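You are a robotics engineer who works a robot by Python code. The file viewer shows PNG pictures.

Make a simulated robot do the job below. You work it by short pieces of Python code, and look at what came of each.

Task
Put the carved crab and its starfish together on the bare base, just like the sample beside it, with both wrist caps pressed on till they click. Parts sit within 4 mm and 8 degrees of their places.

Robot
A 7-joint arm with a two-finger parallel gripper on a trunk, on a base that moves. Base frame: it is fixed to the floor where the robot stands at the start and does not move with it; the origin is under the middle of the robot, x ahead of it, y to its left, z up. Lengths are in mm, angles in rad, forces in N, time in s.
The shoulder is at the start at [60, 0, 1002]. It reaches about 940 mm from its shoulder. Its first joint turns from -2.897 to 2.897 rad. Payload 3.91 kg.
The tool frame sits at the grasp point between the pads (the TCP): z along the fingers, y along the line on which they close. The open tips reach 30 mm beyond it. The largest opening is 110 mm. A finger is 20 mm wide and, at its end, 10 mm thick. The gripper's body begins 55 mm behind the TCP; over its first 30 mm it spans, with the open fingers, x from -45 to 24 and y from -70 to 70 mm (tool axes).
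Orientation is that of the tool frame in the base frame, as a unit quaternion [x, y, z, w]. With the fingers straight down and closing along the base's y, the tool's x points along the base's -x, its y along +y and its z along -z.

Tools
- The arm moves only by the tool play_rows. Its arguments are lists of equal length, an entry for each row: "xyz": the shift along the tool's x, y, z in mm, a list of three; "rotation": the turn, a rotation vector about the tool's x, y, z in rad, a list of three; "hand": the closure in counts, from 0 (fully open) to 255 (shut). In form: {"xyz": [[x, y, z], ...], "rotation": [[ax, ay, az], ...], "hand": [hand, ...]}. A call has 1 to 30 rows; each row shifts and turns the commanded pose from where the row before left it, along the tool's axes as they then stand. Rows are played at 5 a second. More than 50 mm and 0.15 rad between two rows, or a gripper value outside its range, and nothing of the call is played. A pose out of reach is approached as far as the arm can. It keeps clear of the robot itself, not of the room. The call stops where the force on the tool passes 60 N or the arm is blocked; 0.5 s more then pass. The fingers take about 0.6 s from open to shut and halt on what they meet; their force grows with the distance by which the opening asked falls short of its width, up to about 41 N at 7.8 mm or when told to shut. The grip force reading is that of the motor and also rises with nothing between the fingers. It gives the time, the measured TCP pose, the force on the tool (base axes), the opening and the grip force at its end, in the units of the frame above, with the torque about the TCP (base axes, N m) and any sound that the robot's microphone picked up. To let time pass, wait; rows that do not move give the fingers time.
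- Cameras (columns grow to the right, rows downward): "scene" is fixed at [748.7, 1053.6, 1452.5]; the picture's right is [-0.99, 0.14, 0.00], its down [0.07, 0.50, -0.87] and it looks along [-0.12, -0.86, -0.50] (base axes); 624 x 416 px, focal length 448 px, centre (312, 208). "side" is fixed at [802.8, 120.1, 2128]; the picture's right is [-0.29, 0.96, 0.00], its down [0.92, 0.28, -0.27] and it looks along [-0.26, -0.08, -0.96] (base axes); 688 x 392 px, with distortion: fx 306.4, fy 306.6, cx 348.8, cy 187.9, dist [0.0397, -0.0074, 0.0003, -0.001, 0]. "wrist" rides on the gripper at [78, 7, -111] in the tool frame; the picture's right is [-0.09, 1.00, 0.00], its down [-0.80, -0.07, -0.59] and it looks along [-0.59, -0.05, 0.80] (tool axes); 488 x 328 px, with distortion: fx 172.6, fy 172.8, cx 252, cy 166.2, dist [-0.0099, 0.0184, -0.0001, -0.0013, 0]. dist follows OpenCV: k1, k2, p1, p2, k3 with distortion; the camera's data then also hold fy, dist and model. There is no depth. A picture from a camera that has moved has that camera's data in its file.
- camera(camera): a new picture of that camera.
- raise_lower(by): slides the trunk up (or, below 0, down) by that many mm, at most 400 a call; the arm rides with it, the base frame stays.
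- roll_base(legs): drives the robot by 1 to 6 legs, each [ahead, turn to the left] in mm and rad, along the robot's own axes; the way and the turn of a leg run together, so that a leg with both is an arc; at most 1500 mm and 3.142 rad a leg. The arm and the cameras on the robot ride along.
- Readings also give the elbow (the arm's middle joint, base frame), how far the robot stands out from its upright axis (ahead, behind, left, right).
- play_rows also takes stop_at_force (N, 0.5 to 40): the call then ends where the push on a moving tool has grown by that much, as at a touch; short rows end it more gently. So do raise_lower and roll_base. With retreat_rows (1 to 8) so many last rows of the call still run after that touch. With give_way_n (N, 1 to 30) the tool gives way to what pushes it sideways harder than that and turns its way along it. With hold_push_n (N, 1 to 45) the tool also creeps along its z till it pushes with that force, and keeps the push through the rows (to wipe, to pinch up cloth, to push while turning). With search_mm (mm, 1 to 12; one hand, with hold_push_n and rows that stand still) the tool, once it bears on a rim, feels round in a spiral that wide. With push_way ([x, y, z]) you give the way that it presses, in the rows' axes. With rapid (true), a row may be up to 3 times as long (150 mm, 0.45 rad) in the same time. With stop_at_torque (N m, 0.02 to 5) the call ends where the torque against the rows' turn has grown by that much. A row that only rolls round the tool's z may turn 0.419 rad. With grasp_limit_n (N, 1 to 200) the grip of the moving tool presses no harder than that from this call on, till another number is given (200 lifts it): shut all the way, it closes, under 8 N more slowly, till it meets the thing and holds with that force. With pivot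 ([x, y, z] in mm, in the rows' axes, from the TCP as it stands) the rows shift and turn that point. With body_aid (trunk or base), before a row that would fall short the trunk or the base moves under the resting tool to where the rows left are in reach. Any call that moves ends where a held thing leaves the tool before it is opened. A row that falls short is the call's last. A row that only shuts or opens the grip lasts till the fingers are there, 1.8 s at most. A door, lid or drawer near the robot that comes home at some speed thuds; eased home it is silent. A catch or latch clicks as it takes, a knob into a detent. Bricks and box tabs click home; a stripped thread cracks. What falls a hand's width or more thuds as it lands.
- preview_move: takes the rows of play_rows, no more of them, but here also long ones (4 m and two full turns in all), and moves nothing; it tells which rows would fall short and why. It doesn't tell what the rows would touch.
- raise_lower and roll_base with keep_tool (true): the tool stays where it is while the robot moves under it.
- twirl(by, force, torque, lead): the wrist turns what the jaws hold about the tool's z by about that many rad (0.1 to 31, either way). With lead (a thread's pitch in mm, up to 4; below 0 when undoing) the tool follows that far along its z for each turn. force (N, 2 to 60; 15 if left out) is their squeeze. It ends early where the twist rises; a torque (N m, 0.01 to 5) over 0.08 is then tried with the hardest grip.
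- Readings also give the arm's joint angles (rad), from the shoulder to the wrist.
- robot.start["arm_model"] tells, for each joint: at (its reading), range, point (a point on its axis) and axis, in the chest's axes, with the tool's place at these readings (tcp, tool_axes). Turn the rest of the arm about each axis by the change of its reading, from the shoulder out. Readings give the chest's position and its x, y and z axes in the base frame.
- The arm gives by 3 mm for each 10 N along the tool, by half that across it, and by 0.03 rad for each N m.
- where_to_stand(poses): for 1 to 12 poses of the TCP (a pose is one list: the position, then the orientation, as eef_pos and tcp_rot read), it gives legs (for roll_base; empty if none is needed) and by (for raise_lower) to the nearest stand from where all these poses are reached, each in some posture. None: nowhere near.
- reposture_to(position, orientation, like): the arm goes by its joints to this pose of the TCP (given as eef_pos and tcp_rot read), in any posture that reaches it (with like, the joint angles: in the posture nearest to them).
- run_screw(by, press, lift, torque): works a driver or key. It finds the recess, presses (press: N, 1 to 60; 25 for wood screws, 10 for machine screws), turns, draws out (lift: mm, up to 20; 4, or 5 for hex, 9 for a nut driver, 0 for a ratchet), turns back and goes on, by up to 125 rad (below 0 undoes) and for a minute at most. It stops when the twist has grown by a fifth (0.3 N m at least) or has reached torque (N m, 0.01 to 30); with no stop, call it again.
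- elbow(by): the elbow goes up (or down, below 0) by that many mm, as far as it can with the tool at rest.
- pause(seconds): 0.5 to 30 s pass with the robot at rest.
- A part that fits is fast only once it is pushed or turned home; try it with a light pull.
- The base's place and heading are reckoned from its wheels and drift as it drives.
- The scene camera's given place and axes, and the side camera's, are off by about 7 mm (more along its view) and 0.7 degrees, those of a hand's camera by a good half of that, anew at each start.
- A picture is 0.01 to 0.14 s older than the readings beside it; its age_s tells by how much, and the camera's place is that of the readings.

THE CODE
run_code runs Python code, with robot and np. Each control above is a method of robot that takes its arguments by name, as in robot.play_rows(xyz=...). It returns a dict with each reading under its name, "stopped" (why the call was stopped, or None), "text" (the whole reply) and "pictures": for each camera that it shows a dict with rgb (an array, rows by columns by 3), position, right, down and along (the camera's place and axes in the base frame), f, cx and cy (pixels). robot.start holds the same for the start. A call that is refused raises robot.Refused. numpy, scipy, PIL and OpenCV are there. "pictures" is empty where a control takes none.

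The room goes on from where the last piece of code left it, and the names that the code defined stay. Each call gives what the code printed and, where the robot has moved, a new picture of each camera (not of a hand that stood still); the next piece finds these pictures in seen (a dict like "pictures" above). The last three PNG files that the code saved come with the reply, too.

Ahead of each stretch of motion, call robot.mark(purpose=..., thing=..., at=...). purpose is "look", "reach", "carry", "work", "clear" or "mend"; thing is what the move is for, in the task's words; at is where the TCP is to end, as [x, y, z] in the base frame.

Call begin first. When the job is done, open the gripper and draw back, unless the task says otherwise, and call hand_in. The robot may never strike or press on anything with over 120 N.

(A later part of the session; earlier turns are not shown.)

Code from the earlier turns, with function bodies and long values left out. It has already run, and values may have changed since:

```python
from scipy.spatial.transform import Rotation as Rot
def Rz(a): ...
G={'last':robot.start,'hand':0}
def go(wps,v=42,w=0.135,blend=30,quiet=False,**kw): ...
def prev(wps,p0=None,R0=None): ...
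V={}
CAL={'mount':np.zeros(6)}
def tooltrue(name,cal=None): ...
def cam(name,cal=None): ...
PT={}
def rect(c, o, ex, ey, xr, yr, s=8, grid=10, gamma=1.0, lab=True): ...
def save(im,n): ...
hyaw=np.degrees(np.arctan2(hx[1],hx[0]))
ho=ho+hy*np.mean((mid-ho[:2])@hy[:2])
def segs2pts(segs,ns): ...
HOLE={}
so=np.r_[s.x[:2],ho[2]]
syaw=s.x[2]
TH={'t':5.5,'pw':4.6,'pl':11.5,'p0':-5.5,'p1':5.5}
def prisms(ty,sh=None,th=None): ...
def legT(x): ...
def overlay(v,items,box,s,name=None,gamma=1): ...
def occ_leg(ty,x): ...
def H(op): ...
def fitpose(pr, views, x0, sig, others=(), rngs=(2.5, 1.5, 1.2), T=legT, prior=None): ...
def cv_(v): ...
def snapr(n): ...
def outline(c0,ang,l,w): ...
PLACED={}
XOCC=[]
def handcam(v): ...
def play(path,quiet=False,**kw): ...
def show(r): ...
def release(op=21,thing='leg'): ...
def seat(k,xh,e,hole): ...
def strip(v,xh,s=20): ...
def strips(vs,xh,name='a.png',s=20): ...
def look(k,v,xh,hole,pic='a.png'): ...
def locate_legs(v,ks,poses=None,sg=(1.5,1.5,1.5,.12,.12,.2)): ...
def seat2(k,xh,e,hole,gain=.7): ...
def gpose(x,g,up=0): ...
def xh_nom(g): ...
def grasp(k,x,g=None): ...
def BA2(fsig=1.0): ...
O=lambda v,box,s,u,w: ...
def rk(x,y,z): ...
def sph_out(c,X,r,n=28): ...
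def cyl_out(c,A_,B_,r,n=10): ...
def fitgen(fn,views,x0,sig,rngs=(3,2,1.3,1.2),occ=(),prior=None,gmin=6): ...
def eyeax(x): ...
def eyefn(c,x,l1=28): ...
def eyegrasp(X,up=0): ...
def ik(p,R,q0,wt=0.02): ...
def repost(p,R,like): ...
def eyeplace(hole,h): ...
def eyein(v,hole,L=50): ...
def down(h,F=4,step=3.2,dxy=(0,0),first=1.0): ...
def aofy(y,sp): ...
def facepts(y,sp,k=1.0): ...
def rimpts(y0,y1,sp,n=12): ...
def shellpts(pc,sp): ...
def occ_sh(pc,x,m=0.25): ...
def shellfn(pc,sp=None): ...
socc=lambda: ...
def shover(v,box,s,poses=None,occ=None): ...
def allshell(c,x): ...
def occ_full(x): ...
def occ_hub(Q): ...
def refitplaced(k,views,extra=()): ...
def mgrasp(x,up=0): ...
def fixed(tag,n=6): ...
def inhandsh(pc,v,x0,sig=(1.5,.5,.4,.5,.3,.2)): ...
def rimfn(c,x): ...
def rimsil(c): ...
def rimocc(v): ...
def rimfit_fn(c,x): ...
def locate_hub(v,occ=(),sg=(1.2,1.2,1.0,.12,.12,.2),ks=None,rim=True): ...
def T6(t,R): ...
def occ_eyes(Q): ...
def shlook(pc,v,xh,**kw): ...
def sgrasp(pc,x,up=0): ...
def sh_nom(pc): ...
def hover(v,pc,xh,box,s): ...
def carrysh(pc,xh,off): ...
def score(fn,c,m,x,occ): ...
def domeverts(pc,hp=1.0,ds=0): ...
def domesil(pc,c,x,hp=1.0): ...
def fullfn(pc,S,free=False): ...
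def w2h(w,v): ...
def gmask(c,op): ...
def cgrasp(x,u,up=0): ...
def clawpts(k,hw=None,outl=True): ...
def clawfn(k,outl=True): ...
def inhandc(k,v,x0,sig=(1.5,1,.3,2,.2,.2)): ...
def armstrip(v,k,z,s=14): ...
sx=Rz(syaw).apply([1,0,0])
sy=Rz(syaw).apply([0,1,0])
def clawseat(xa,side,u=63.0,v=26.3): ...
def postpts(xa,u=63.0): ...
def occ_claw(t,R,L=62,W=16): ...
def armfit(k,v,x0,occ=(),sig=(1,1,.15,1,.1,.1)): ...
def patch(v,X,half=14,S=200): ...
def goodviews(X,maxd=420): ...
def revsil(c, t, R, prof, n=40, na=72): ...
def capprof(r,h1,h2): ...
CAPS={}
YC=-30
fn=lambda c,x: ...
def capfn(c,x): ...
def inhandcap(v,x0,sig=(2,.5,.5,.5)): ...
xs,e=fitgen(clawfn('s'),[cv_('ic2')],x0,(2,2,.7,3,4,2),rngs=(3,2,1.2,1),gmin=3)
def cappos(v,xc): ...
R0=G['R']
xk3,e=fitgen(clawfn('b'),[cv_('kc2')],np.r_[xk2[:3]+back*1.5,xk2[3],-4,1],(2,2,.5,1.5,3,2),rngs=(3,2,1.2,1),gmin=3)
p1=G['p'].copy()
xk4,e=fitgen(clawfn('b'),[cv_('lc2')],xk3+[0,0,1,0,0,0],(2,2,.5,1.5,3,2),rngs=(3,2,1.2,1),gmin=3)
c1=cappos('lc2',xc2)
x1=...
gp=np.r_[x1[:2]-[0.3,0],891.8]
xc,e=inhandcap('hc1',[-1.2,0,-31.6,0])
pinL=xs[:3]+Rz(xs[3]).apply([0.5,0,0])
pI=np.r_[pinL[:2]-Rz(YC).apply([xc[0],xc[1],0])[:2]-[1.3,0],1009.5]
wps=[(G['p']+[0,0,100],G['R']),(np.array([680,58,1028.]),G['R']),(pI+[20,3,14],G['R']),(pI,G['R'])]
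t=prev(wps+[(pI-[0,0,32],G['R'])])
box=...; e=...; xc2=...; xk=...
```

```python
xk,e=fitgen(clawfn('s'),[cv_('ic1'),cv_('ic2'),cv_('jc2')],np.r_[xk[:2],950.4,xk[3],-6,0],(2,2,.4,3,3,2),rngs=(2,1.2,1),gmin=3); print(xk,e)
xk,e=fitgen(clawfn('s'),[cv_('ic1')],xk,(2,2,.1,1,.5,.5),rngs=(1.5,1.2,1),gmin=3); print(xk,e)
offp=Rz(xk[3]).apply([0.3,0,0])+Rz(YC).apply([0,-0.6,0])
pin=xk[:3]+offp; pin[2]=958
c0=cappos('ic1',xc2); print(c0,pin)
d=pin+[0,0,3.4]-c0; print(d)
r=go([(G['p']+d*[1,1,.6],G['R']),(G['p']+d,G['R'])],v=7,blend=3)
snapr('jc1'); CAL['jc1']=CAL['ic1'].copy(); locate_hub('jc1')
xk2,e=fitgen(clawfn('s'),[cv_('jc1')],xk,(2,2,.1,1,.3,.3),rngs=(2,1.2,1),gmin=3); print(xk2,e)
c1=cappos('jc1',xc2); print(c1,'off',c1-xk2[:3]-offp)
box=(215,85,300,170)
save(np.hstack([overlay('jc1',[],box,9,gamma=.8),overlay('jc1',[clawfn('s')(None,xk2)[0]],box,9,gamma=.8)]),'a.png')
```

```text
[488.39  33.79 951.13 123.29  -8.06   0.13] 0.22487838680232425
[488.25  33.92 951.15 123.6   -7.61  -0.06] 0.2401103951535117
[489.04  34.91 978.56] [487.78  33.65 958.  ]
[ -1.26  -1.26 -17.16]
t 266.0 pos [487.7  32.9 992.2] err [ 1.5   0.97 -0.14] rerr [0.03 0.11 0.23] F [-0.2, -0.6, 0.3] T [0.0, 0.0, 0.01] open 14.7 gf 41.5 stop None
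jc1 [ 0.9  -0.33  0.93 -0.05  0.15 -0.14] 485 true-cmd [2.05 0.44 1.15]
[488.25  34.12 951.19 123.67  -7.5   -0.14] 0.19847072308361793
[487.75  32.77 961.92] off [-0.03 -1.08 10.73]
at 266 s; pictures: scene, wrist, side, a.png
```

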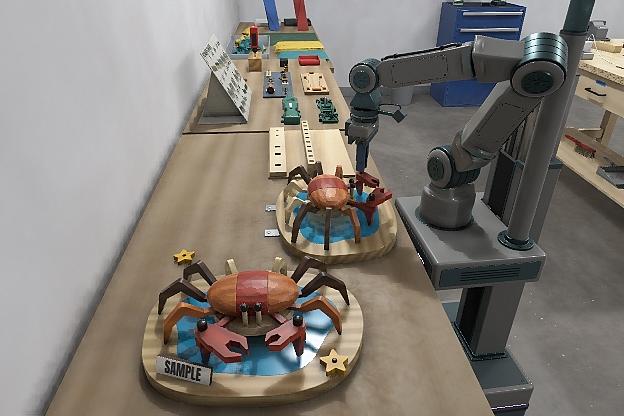

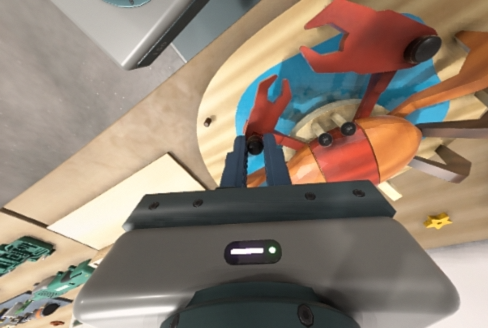

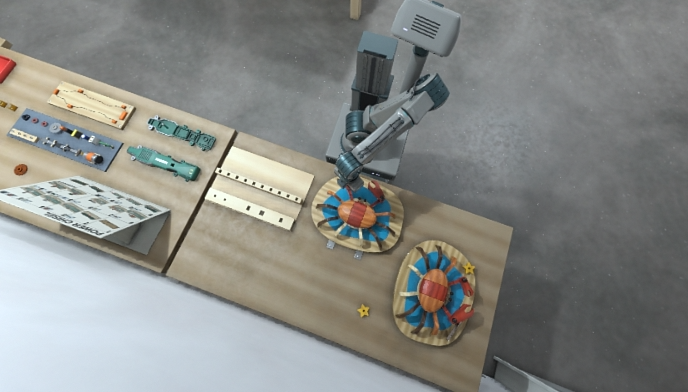

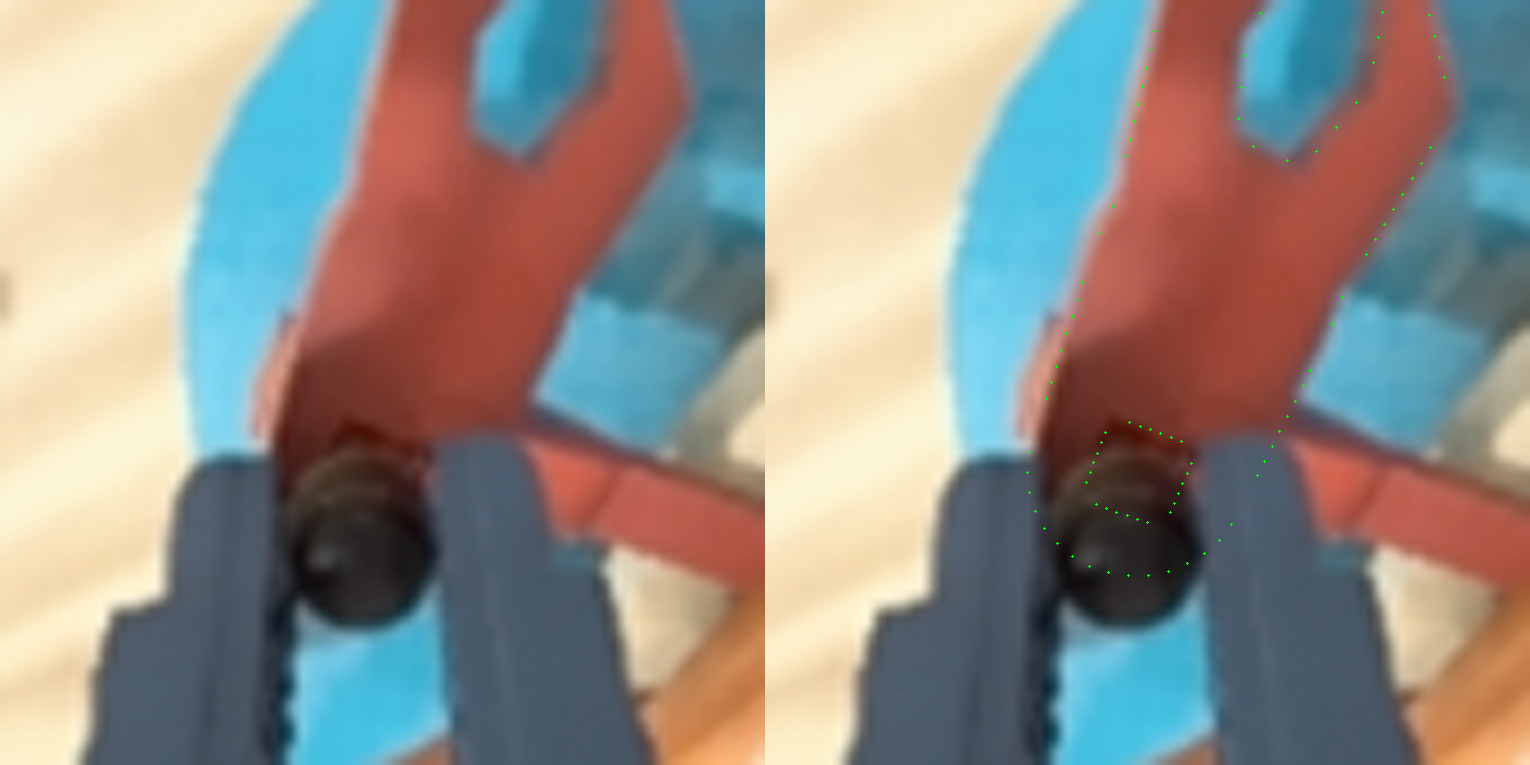

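```python
robot.mark(purpose='work',thing='wrist cap',at=(G['p']+[1,-1,-12]).tolist())
p0=G['p'].copy(); R0=G['R']; back=Rz(xk2[3]).apply([-1,0,0])
c=np.array([0.1,0.9,0])
path=[(p0+c+back*b+[0,0,-z],R0,255) for b,z in [(0,1.3),(0,3.1),(0,4.8),(.5,6.4),(1.3,7.8),(2,9.2),(2,10.6),(2,12.0)]]
r=play(path,stop_at_force=7); print(r['stopped'])
snapr('kc1'); CAL['kc1']=CAL['jc1'].copy(); locate_hub('kc1')
xk3,e=fitgen(clawfn('s'),[cv_('kc1')],np.r_[xk2[:3]+back*2.5,xk2[3],-2,0],(2,2,.5,1.5,3,2),rngs=(3,2,1.2,1),gmin=3); print(xk3,e)
xc3,e=inhandcap('kc1',xc2); print(xc3,e)
c1=cappos('kc1',xc2); print(c1,'off',c1-xk3[:3],G['p']-p0)
box=(215,70,310,170)
save(overlay('kc1',[clawfn('s')(None,xk3)[0]],box,9,gamma=.8),'a.png')
```

```text
t 267.8 pos [488.1  32.  981.9] err [0.69 0.83 1.56] rerr [-0.11  0.03  0.23] F [1.0, 0.1, 2.9] T [-0.01, -0.07, 0.0] open 14.7 gf 40.4 stop None
    ['heard: snap']
None
kc1 [ 1.01 -0.15  1.49 -0.02  0.24 -0.17] 430 true-cmd [1.73 0.14 2.68]
[487.8   34.02 952.8  124.82  -7.35  -4.88] 0.2006960399890897
[ -0.6    0.22 -31.52   0.04] 0.07738384885833707
[488.62  31.68 951.45] off [ 0.82 -2.33 -1.35] [  1.21  -0.76 -12.  ]
at 268 s; pictures: scene, wrist, side, a.png
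```

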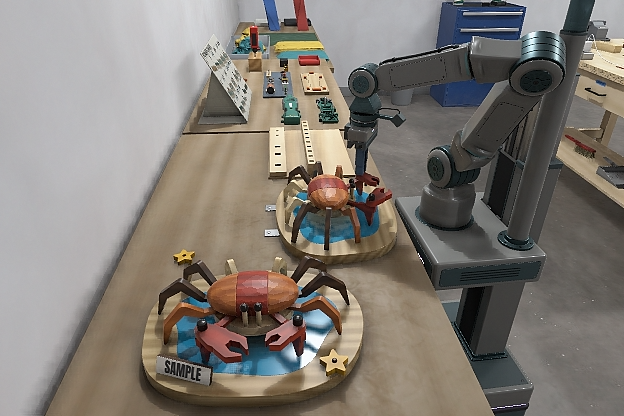

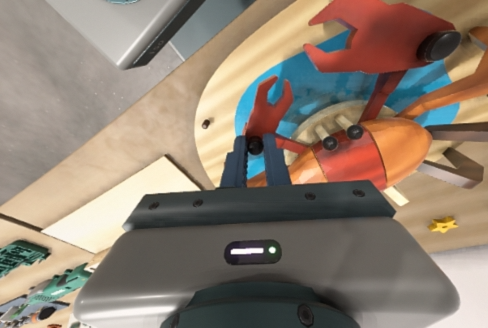

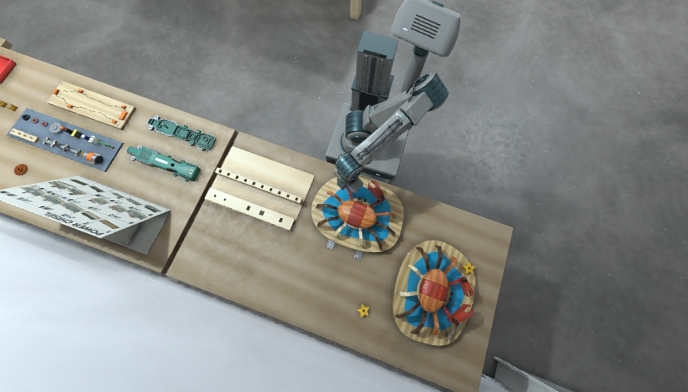

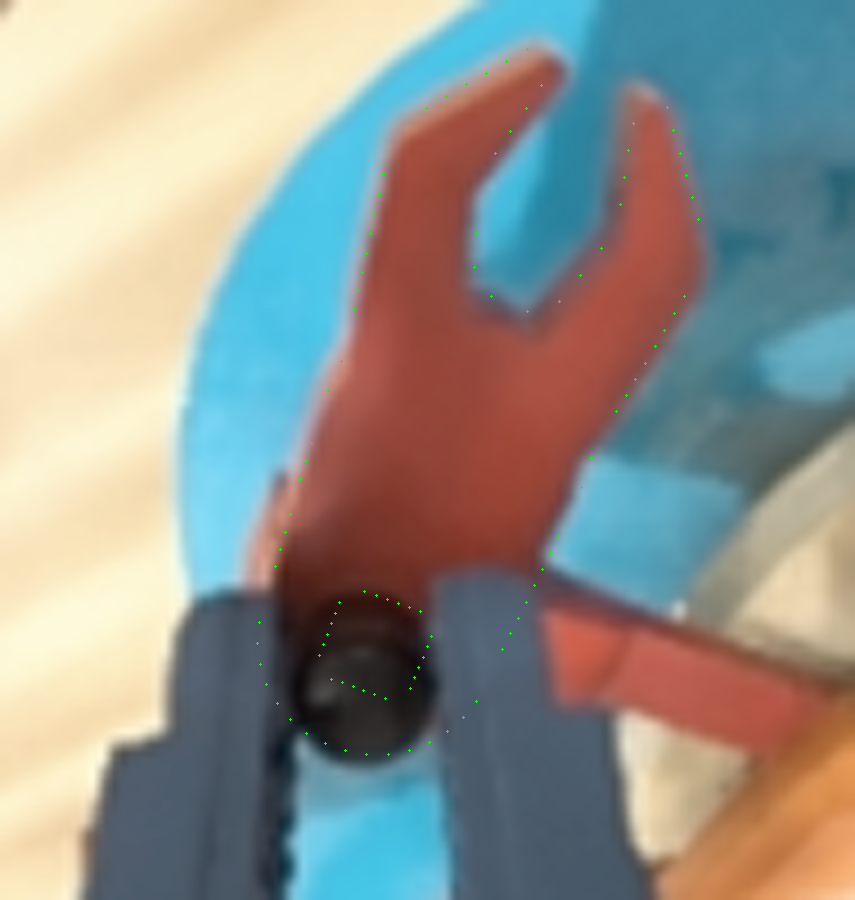

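```python
p1=G['p'].copy()
r=play([(p1+back*.3+[0,0,-1.1],R0,255),(p1+back*.6+[0,0,-2.2],R0,255),(p1+back*.6+[0,0,-2.2],R0,255)])
snapr('lc1'); CAL['lc1']=CAL['kc1'].copy(); locate_hub('lc1')
xc3,e=inhandcap('lc1',xc2); print(xc3,e)
c1=cappos('lc1',xc2); print(c1)
xk4,e=fitgen(clawfn('s'),[cv_('lc1')],np.r_[c1,xk2[3],-2,0],(.7,.7,.4,1.5,3,1),rngs=(3,2,1.2,1),gmin=3); print(xk4,e)
save(np.hstack([overlay('kc1',[],box,8,gamma=.8),overlay('lc1',[clawfn('s')(None,xk4)[0]],box,8,gamma=.8)]),'a.png')
```

```text
t 268.5 pos [488.2  31.7 981.7] err [0.46 1.03 3.56] rerr [-0.14 -0.08  0.09] F [-1.4, 0.4, 11.2] T [0.05, -0.03, 0.05] open 14.7 gf 40.8 stop None
lc1 [ 1.13  0.01  1.74 -0.01  0.25 -0.07] 424 true-cmd [1.65 0.34 4.34]
[ -0.63   0.21 -31.51   0.04] 0.08149855347913552
[488.93  31.39 950.91]
[487.98  33.85 952.55 125.15  -7.12  -1.37] 0.18205930890317765
at 269 s; pictures: scene, wrist, side, a.png
```

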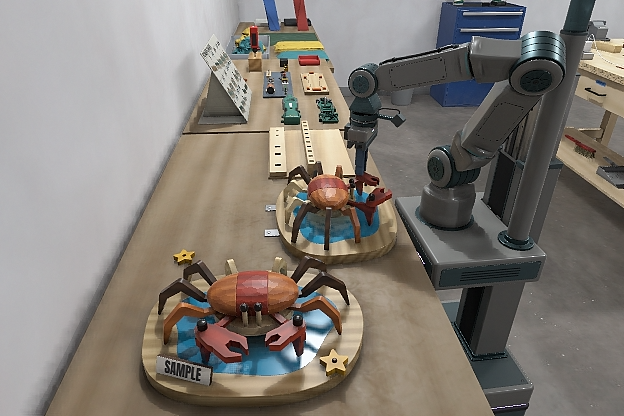

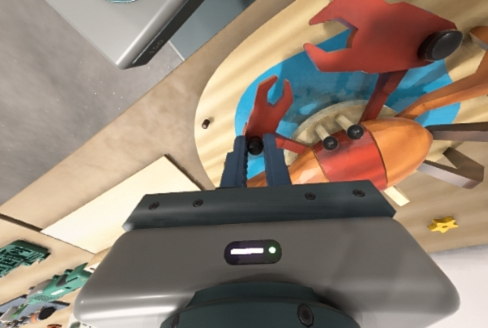

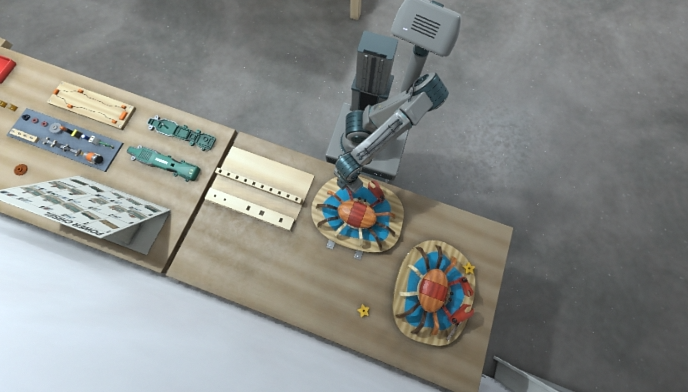

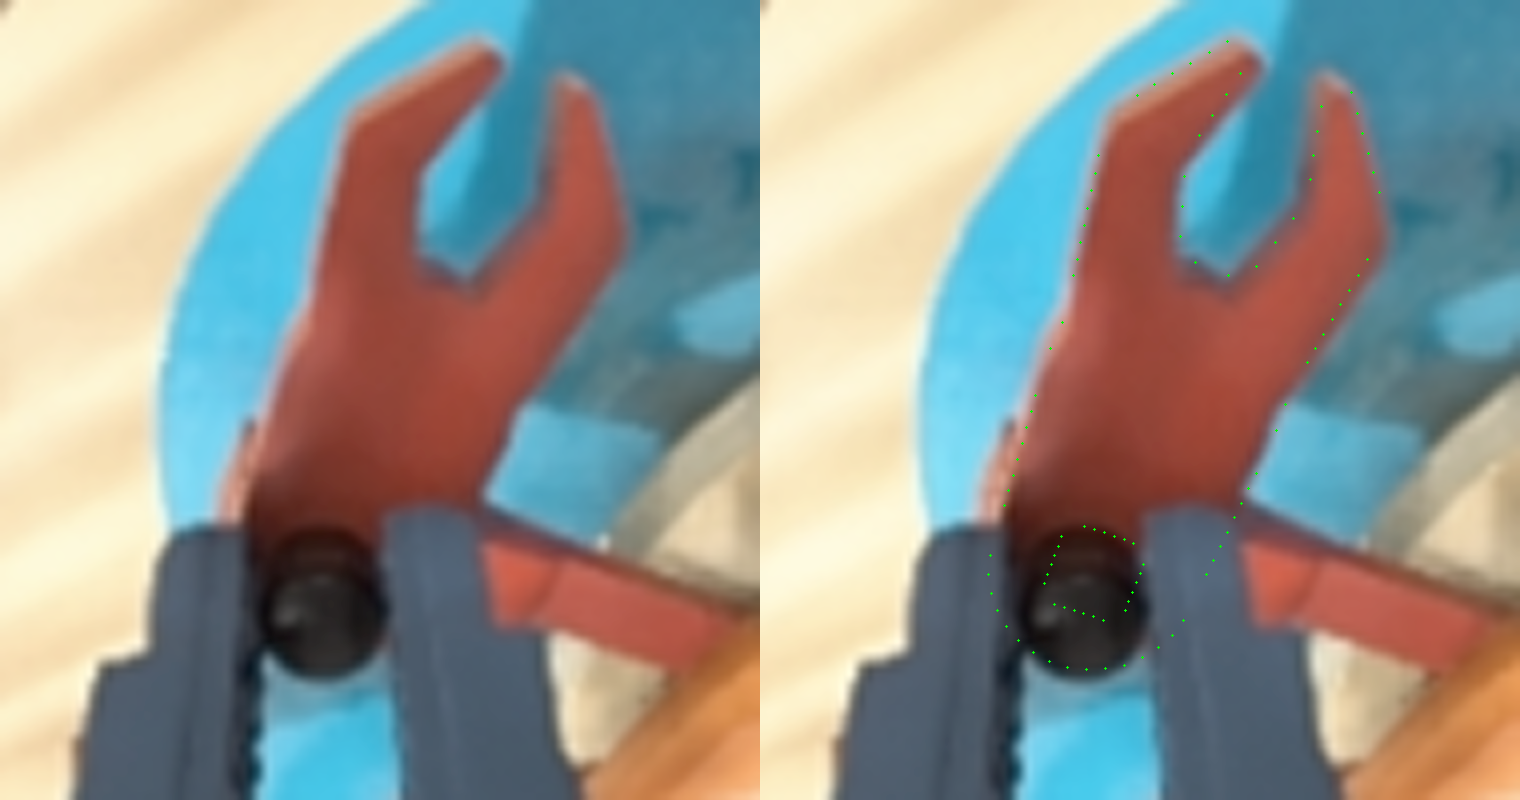

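```python
p2=G['p'].copy()
r=play([(p2+[0,0,3],R0,255),(p2+[0,0,5.8],R0,255),(p2+[0,0,5.8],R0,255),(p2+[0,0,5.8],R0,255)])
snapr('mc1'); CAL['mc1']=CAL['kc1'].copy(); locate_hub('mc1')
xc3,e=inhandcap('mc1',xc2); print(xc3,e)
c1=cappos('mc1',xc2); print(c1)
xk5,e=fitgen(clawfn('s'),[cv_('mc1')],np.r_[c1,xk2[3],-2,0],(.7,.7,.4,1.5,3,1),rngs=(3,2,1.2,1),gmin=3); print(xk5,e)
a,b=fixed('7')
save(np.hstack([overlay('lc1',[],box,8,gamma=.8),overlay('mc1',[clawfn('s')(None,xk5)[0]],box,8,gamma=.8)]),'a.png')
save(np.hstack([overlay('scene6',[],(335,160,405,235),10),overlay(a,[],(335,160,405,235),10)]),'b.png')
```

```text
t 269.4 pos [490.1  30.4 982.6] err [ 2.36 -0.27 -1.34] rerr [-0.22  0.06  0.2 ] F [0.3, 0.6, -1.0] T [0.01, 0.0, -0.01] open 14.7 gf 40.8 stop None
    ['mean force: [0.2, 0.05, -0.29]']
mc1 [ 0.37  0.49  1.19  0.02  0.22 -0.14] 439 true-cmd [1.99 0.69 0.41]
[ -0.61   0.19 -31.52   0.04] 0.07813899505083756
[489.18  31.73 952.79]
[488.05  34.21 954.67 124.73  -7.37  -1.26] 0.19655438489635063
at 269 s; pictures: scene, wrist, side, a.png, b.png
```

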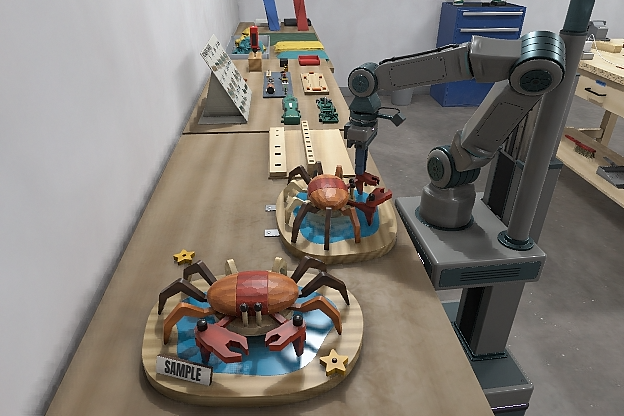

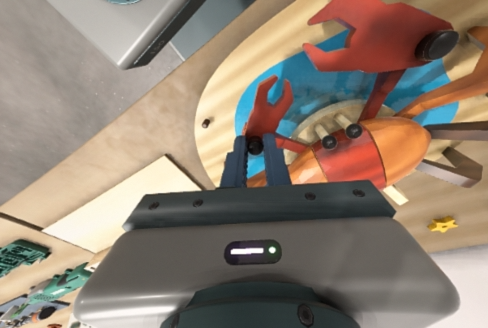

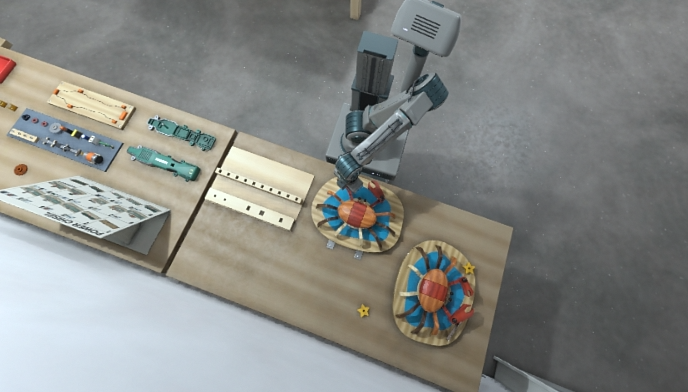

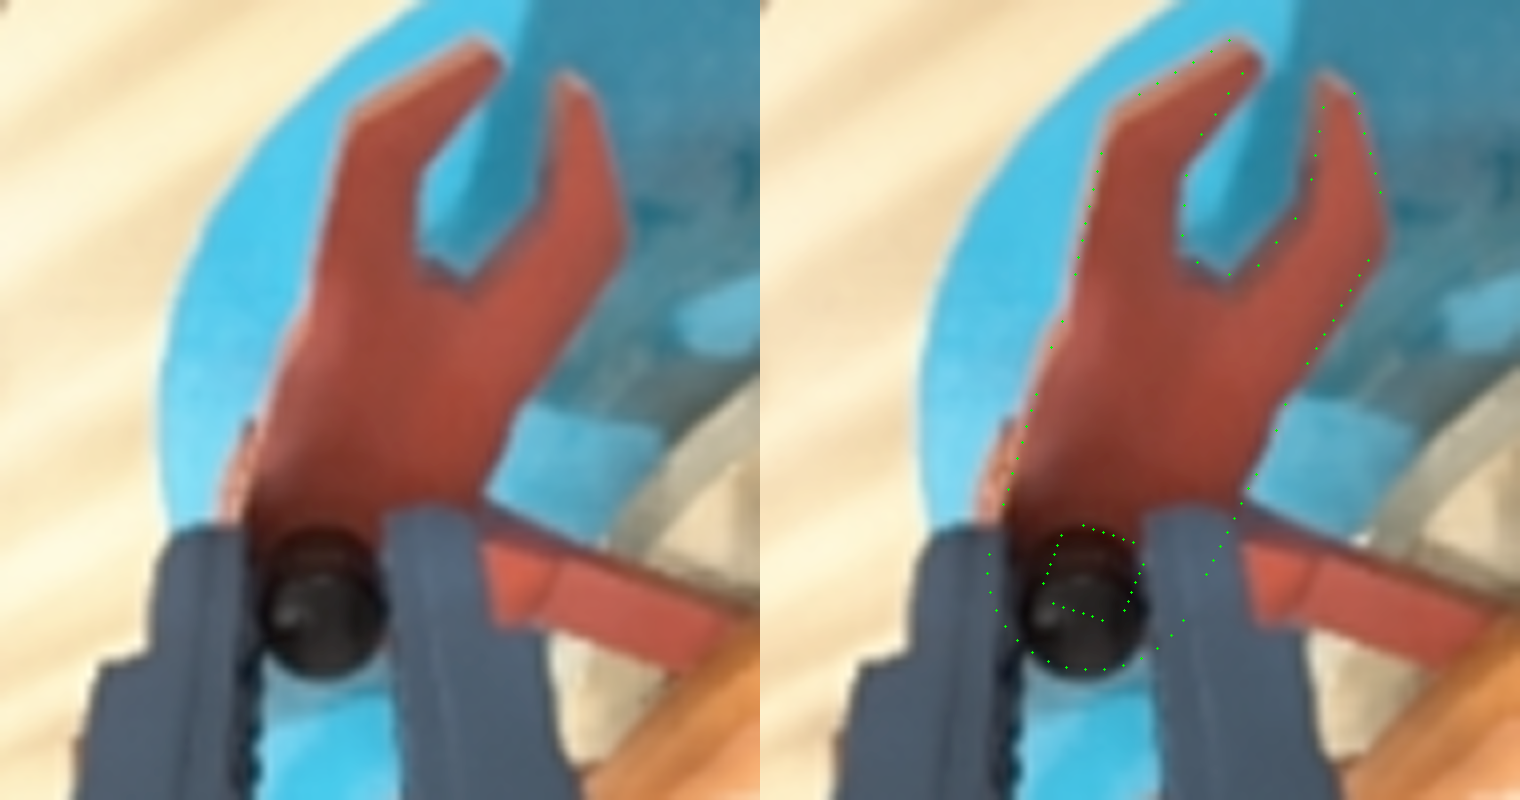

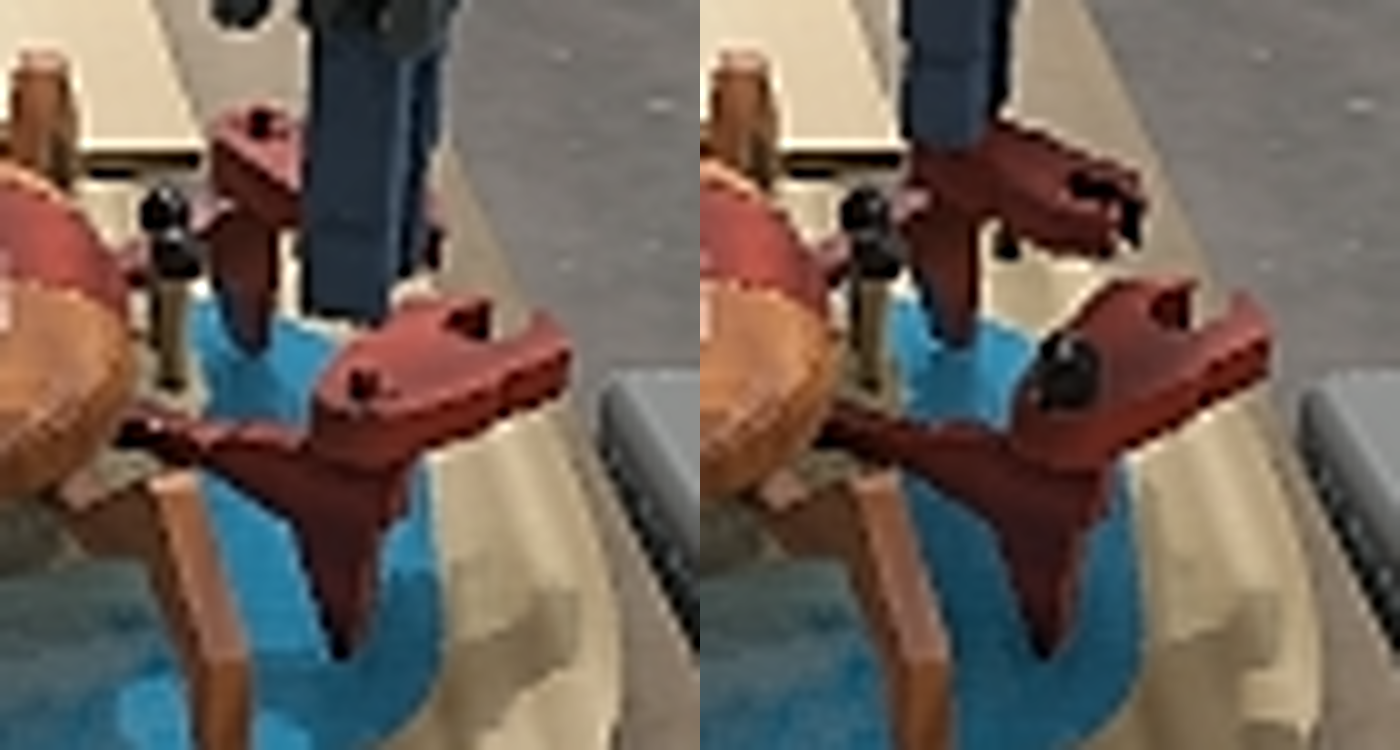

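```python
def occ_fingers(v):
    p,R=tooltrue(v); op=V[v]['open']
    def f(Q):
        q=(Q-p)@R.as_matrix(); return (abs(q[...,0])<11)&(abs(q[...,1])<op/2+15)&(q[...,2]<31)
    return f
def occ_cap(c0):
    def f(Q):
        q=Q-c0; return (np.hypot(q[...,0],q[...,1])<8.3)&(q[...,2]>0.3)&(q[...,2]<14)
    return f
def clawfn2(k):
    # top outline without the hole, plus the visible lower outline
    P,T=clawpts(k); n0=2*len(outline(np.zeros(3),0,10,10)[0]); P=P[n0:];T=T[n0:]
    def fn(c,x):
        t,R=legT(x[:6]); return R.apply(P)+t,R.apply(T)
    return fn
xs5,e=fitgen(clawfn2('s'),[cv_('mc1'),cv_('scene7'),cv_('side7')],np.r_[c1,124.5,-3,0],(1,1,.7,1.5,4,2),rngs=(2,1.2,1),gmin=3,occ=[occ_fingers('mc1')]); print(xs5,e)
cR_=np.array([498,173.5,950.])
xb5,e=fitgen(clawfn2('b'),[cv_(v) for v in ['mc1','kc1','jc1','ic1','scene7']],np.r_[cR_,-133,-4,0],(2,2,1,1.5,4,2),rngs=(3,2,1.2,1),gmin=3,occ=[occ_cap(cR_)]); print(xb5,e)
save(overlay('scene7',[clawfn2('s')(None,xs5)[0],clawfn2('b')(None,xb5)[0]],(335,160,405,235),12),'a.png')
save(overlay('mc1',[clawfn2('s')(None,xs5)[0],clawfn2('b')(None,xb5)[0]],(220,0,488,180),5),'b.png')
```

```text
[489.06  32.73 951.32 124.15  -1.2   -2.29] 0.1971819333138917
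[ 496.48  172.47  951.3  -131.29   -5.9    -0.16] 0.3735567519414509
at 269 s; pictures: a.png, b.png
```

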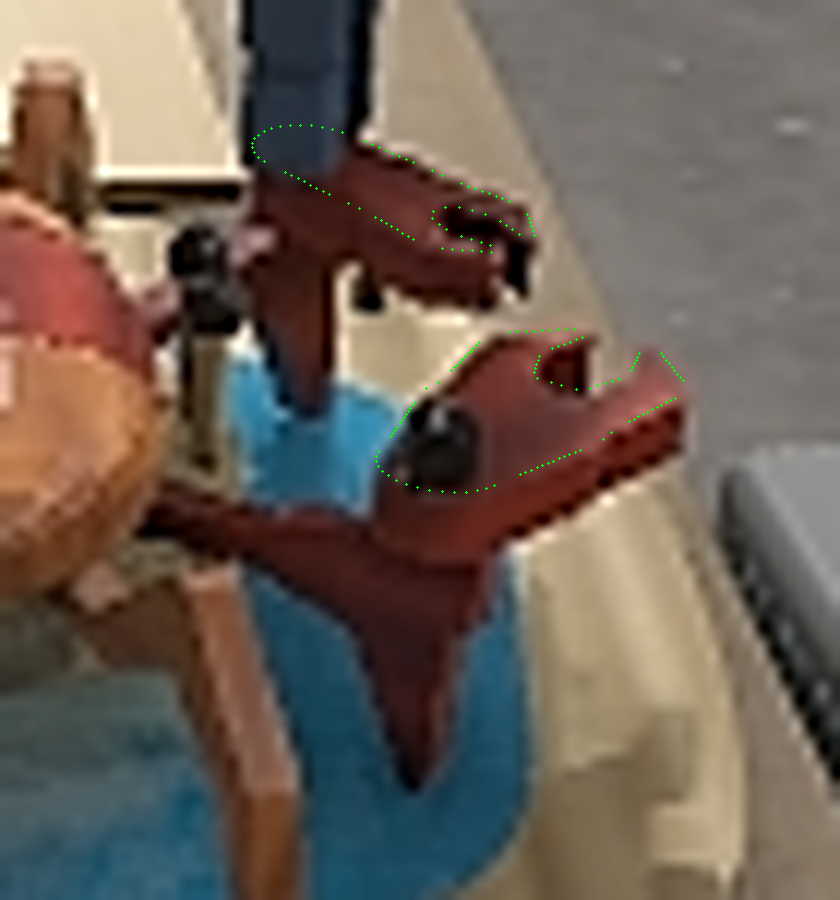

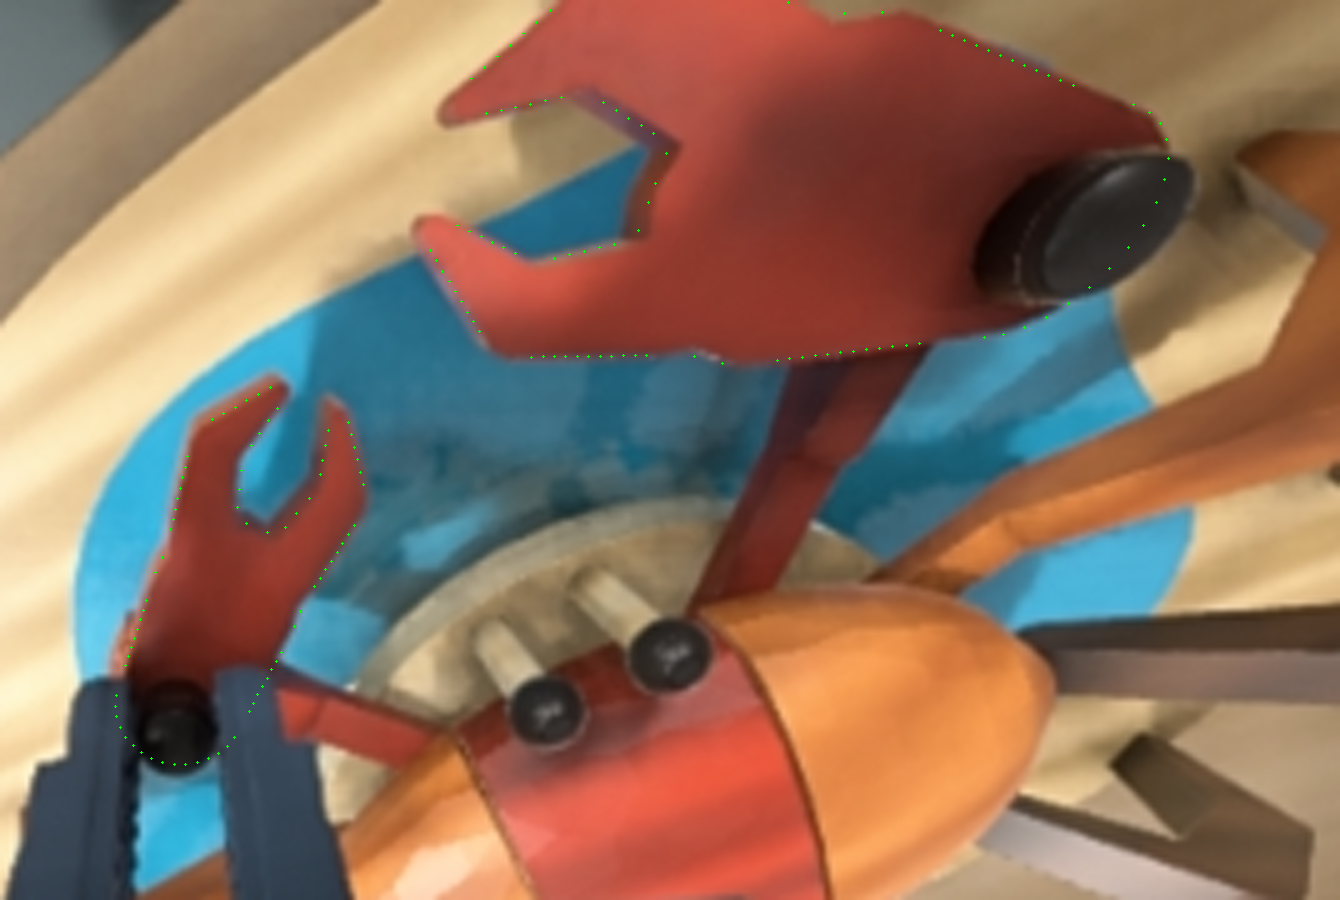

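```python
def hubc(p): return Rz(-hyaw).apply(np.array(p[:3])-ho)
def smpc(p): return Rz(-syaw).apply(np.array(p[:3])-so)
print({k:v for k,v in HOLE.items() if k in('R0','L0')}); print(TH,hubc(PT['R0']),hubc(PT['L0']))
CAL['mc2']=CAL['kc2'].copy(); locate_hub('mc2')
def capfnT(ax): return lambda c,x:revsil(c,x[:3],Rz(ax)*Rot.from_euler('y',x[3],degrees=True),capprof(7.5,10,3))
for vs in (['mc2'],['ic1','jc1','kc1','mc1'],['mc2','ic1','jc1','kc1','mc1','scene7']):
    x,e=fitgen(capfnT(-132),[cv_(v) for v in vs],np.r_[497,173,950.3,4],(2,2,.5 if len(vs)<6 else 1,1),rngs=(3,2,1.2,1),gmin=3); print(vs,x,e,hubc(x))
xb6,e=fitgen(clawfn2('b'),[cv_(v) for v in ['mc2','scene7','side7']],np.r_[497,173,950.3,-133,-4,0],(2,2,.7,1.5,4,2),rngs=(2,1.2,1),gmin=3,occ=[occ_cap(cR_)]); print(xb6,e,hubc(xb6))
# the sample
for k,sy_,yw in (('b',72.9,-128),('s',-72.9,128)):
    p=so+Rz(syaw).apply([-90.5,sy_,29])
    x,e=fitgen(clawfn2(k),[cv_(v) for v in ['scene7','side7','side5']],np.r_[p,syaw+yw,0,0],(3,3,2,3,4,2),rngs=(2,1.5,1.2,1),gmin=3,occ=[occ_cap(p)]); print(k,smpc(x),(x[3]-syaw+180)%360-180,x[4:],e)
    x,e=fitgen(capfnT(0),[cv_(v) for v in ['scene7','side7','side5']],np.r_[p,0],(3,3,2,.1),rngs=(2,1.5,1.2,1),gmin=3); print('cap',smpc(x),e)
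```

```text
{'L0': (array([541.34,  65.25, 920.66]), np.float64(214.4357302474271)), 'R0': (array([545.63, 134.12, 920.66]), np.float64(138.4357302474271))}
{'t': np.float64(5.476708799337133), 'pw': np.float64(4.7076245041895755), 'pl': np.float64(11.244580864268128), 'p0': -5.5, 'p1': np.float64(5.518847193701652)} [-42.38  34.47   0.  ] [-42.26 -34.39  -0.02]
mc2 [ 1.44 -1.38  0.06 -0.02  0.01  0.01] 254 true-cmd [ 2.33  0.1  -0.41]
['mc2'] [497.86 173.09 950.28   3.76] 0.1170004427146405 [-92.35  70.43  29.62]
['ic1', 'jc1', 'kc1', 'mc1'] [496.83 172.36 952.26   3.47] 0.1908690326828399 [-93.33  69.64  31.6 ]
['mc2', 'ic1', 'jc1', 'kc1', 'mc1', 'scene7'] [497.23 172.99 950.98   0.32] 0.21249045054317034 [-92.97  70.29  30.32]
[ 497.06  172.55  949.64 -130.82   -5.29    1.62] 0.22117466691570595 [-93.11  69.84  28.97]
b [-88.54  73.62  27.58] -127.84703628686405 [-1.06  1.46] 0.2416407297450068
cap [-91.58  72.8   30.12] 0.2432959358011502
s [-91.39 -72.18  29.22] 125.07752170429103 [-3.18 -0.31] 0.3100020360452396
cap [-92.83 -72.74  29.86] 0.2844533730861281
at 269 s; pictures: none, as the robot has not moved
```

```python
base_occ=XOCC[:-2]
def armfit2(k,vs,x0,occ,sig=(.5,.5,.3,2,.4,3)):
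    oth=[occ_leg(j[0],y) for j,y in PLACED.items() if j!=k]+[occ_hub]+base_occ+list(occ)
    return fitpose(prisms('A'),[cv_(v) for v in vs],x0,sig,oth,rngs=(2,1.3,1.2))
def armrep(k,x,hole):
    t,R=legT(x); h,yw=HOLE[hole]; sg=1 if hole=='R0' else -1
    inward=Rz(yw+sg*90).apply([1,0,0])
    print(k,x,'foot inward %.2f top inward %.2f'%((t+R.apply([65.6,0,-39.5])-h)@inward,(t+R.apply([63.5,0,28])-h)@inward))
oR=[occ_claw(*legT(xb6),L=86,W=20)]
for vs in (['ic1','jc1','kc1','mc1'],['mc2','scene7'],['mc2','ic1','jc1','kc1','mc1','scene7']):
    x,sc=armfit2('A1',vs,np.r_[546,133.2,920.5,136.5,2,3.8],oR); armrep('A1',x,'R0'); xR=x
x,sc=armfit2('A1',['ib'],np.r_[546,133.2,920.5,138,2,0],[]); armrep('A1 before claw',x,'R0')
oL=[occ_claw(*legT(xs5)),occ_fingers('mc1')]
x,sc=armfit2('A2',['mc1','scene7'],np.r_[542.2,66.4,922,213.8,3,-1],oL,(.5,.5,.7,2,1,3)); armrep('A2',x,'L0'); xL=x
x,sc=armfit2('A2',['is'],np.r_[542.2,66.4,922,213.8,2,-1],[]); armrep('A2 before claw',x,'L0')
x,sc=armfit2('A2',['ic2','jc2','kc2','scene6','ib','jb'],np.r_[542.2,66.4,922,212,2,-3.5],[occ_claw(*legT(xs))]); armrep('A2 with claw',x,'L0')
save(overlay('scene7',[(prisms('A'),*legT(xR)),(prisms('A'),*legT(xL))],(335,160,405,235),12),'a.png')
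```

```text
A1 [545.65 133.52 920.37 139.08   1.91   6.74] foot inward 5.82 top inward -2.15
A1 [545.42 133.53 920.57 138.07   2.    -1.3 ] foot inward -0.74 top inward 0.82
A1 [545.65 133.79 920.66 138.7    1.8   -1.59] foot inward -0.56 top inward 1.30
A1 before claw [546.24 133.11 920.5  137.77   1.97   0.61] foot inward -0.01 top inward -0.68
A2 [542.16  66.2  921.17 213.23   3.12   1.23] foot inward 0.90 top inward 2.23
A2 before claw [542.42  66.44 921.98 214.26   2.09  -0.75] foot inward 1.09 top inward 0.20
A2 with claw [542.29  66.13 921.64 212.29   2.21   3.6 ] foot inward 0.23 top inward 4.29
at 269 s; pictures: a.png
```

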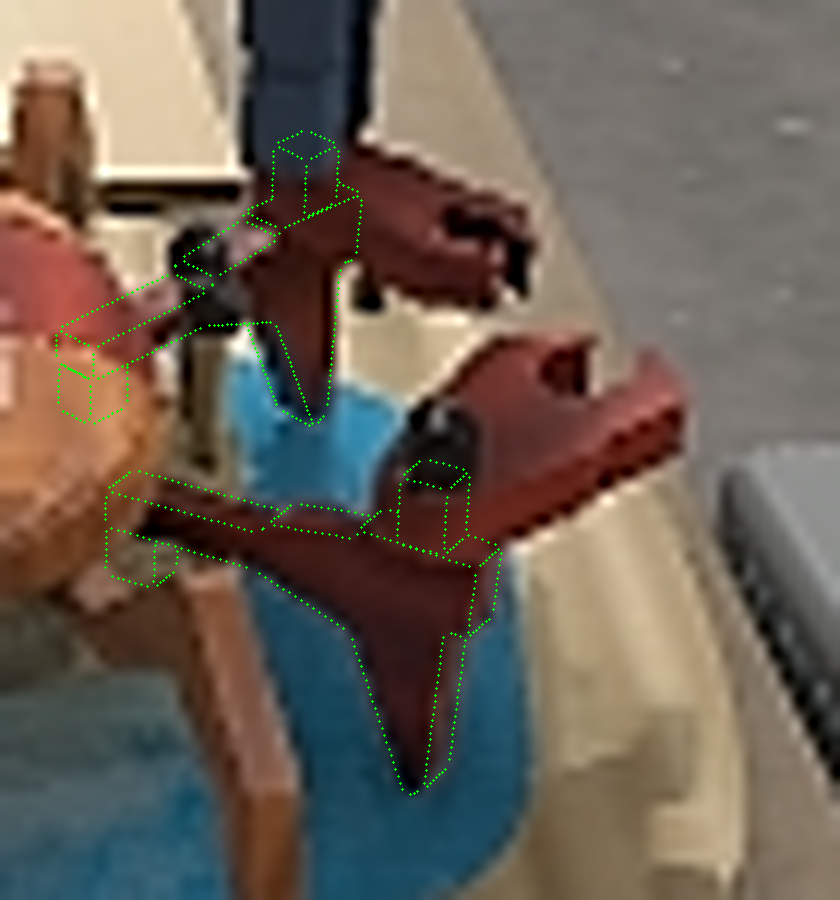

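```python
h=PT['L0']; dR=Rz(2.0); dp=dR.apply(c1-h)-(c1-h); print(dp)
p3=G['p'].copy()
r=play([(p3+dp,dR*R0,255),(p3+dp*1.1+[0,0,-1.4],dR*R0,255),(p3+dp*1.1+[0,0,-2.6],dR*R0,255)])
snapr('nc1'); CAL['nc1']=CAL['mc1'].copy(); locate_hub('nc1'); c2=cappos('nc1',xc2); print(c2,hubc(c2))
release(26,'wrist cap')
snapr('oc1'); CAL['oc1']=CAL['nc1'].copy(); locate_hub('oc1')
x,e=fitgen(capfnT(124),[cv_('oc1')],np.r_[c2+[-1,1.5,0],4],(2,2,.5,1),rngs=(3,2,1.2,1),gmin=3); print(x,e,hubc(x))
a,b=fixed('8')
xs6,e=fitgen(clawfn2('s'),[cv_('oc1'),cv_(a),cv_(b)],np.r_[x[:3],124.5,-4,0],(1,1,.7,1.5,4,2),rngs=(2,1.2,1),gmin=3,occ=[occ_fingers('oc1'),occ_cap(x[:3])]); print(xs6,e,hubc(xs6))
save(np.hstack([overlay('nc1',[],box,8,gamma=.8),overlay('oc1',[clawfn2('s')(None,xs6)[0]],box,8,gamma=.8)]),'a.png')
```

```text
[ 1.21 -1.8   0.  ]
t 270.3 pos [490.8  30.4 981.4] err [1.73 1.71 0.06] rerr [-0.17 -0.19 -0.02] F [-0.2, -1.2, 2.9] T [-0.02, -0.05, 0.02] open 14.7 gf 41.0 stop None
nc1 [ 0.44 -0.03  0.9   0.01  0.34 -0.16] 428 true-cmd [1.66 0.83 1.41]
[490.23  29.9  951.18] [-91.07 -72.96  30.52]
oc1 [ 0.81  0.2   0.3  -0.04  0.31 -0.09] 431 true-cmd [1.69 0.83 0.4 ]
[488.96  31.   951.45   3.92] 0.203022261477249 [-92.4  -71.94  30.79]
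[488.62  33.03 950.27 125.43  -4.02  -3.01] 0.21132656998348284 [-92.87 -69.93  29.61]
at 271 s; pictures: scene, wrist, side, a.png
```

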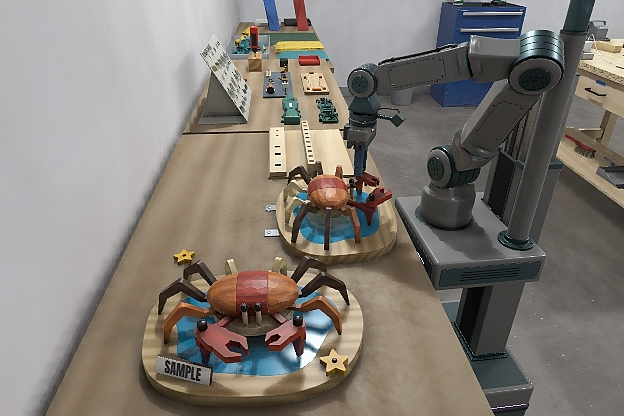

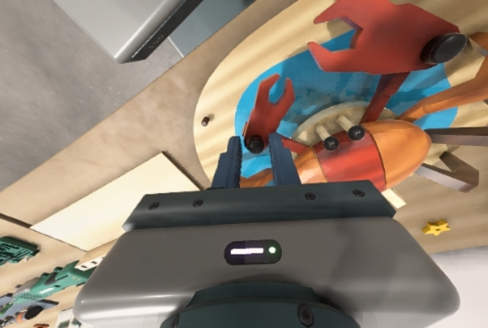

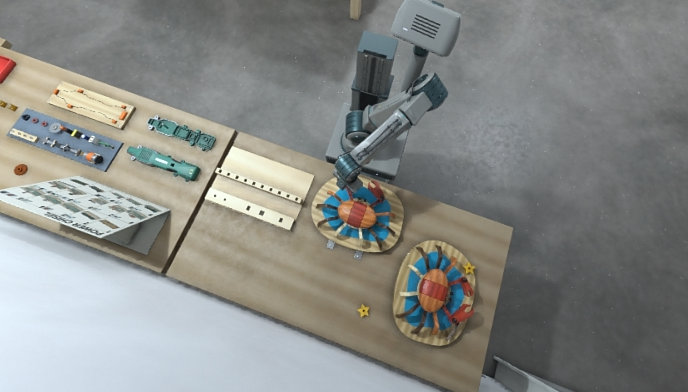

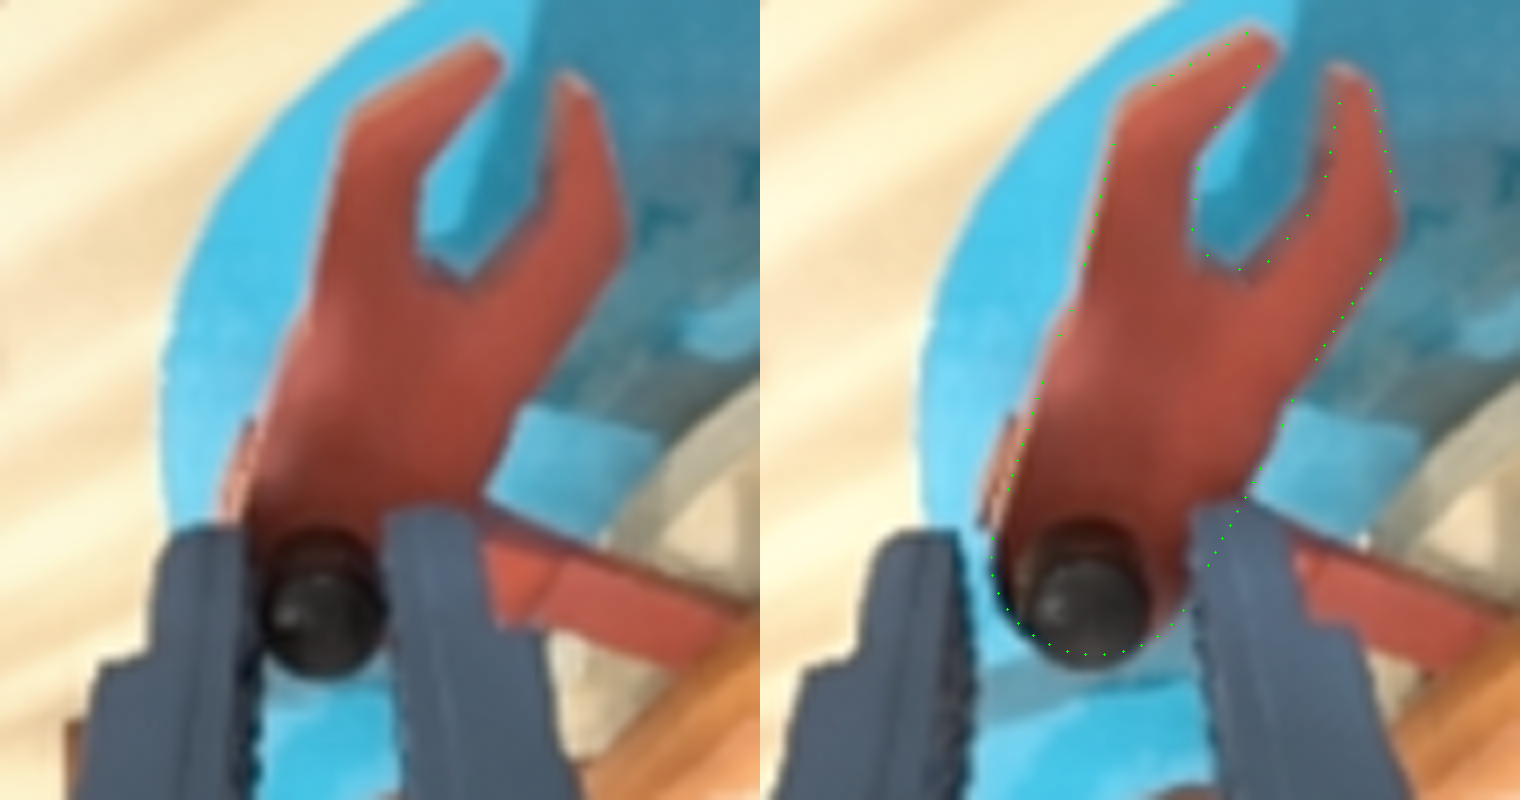

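```python
def starpts(Ro,Ri,rh=None,n=4):
    a=np.radians(np.arange(10)*36); r=np.where(np.arange(10)%2==0,Ro,Ri); q=np.c_[r*np.cos(a),r*np.sin(a),0*a]
    P,T=segs2pts([(q[i],q[(i+1)%10]) for i in range(10)],[n]*10)
    if rh: p,t=outline(np.zeros(3),0,2*rh,0); P=np.vstack([P,p]);T=np.vstack([T,t])
    return P,T
ex=np.array([1.,0,0]);ey=np.array([0,1.,0])
ims=[rect(cam(v),PT['star'],ex,ey,(-30,30),(-30,30),s=6,grid=10) for v in ['gc2','pc1','s1','scene8']]
sp=np.r_[PT['sstar'][:2],893]
ims2=[rect(cam(v),sp,sx,sy,(-30,30),(-30,30),s=6,grid=10) for v in ['scene8','side8','s1','gs']]
vs=goodviews(PT['pin'])[:7]; print(vs,goodviews(sp))
ims3=np.hstack([patch(v,PT['pin']-[0,0,5],S=205) for v in vs]); ims3=np.pad(ims3,((0,0),(0,1440-ims3.shape[1]),(0,0)))
save(np.vstack([np.hstack(ims),np.hstack(ims2),ims3]),'a.png')
```

```text
['hA2', 'gA2', 'ks', 'is', 'js', 'oc1', 'nc1'] ['s1']
at 271 s; pictures: a.png
```

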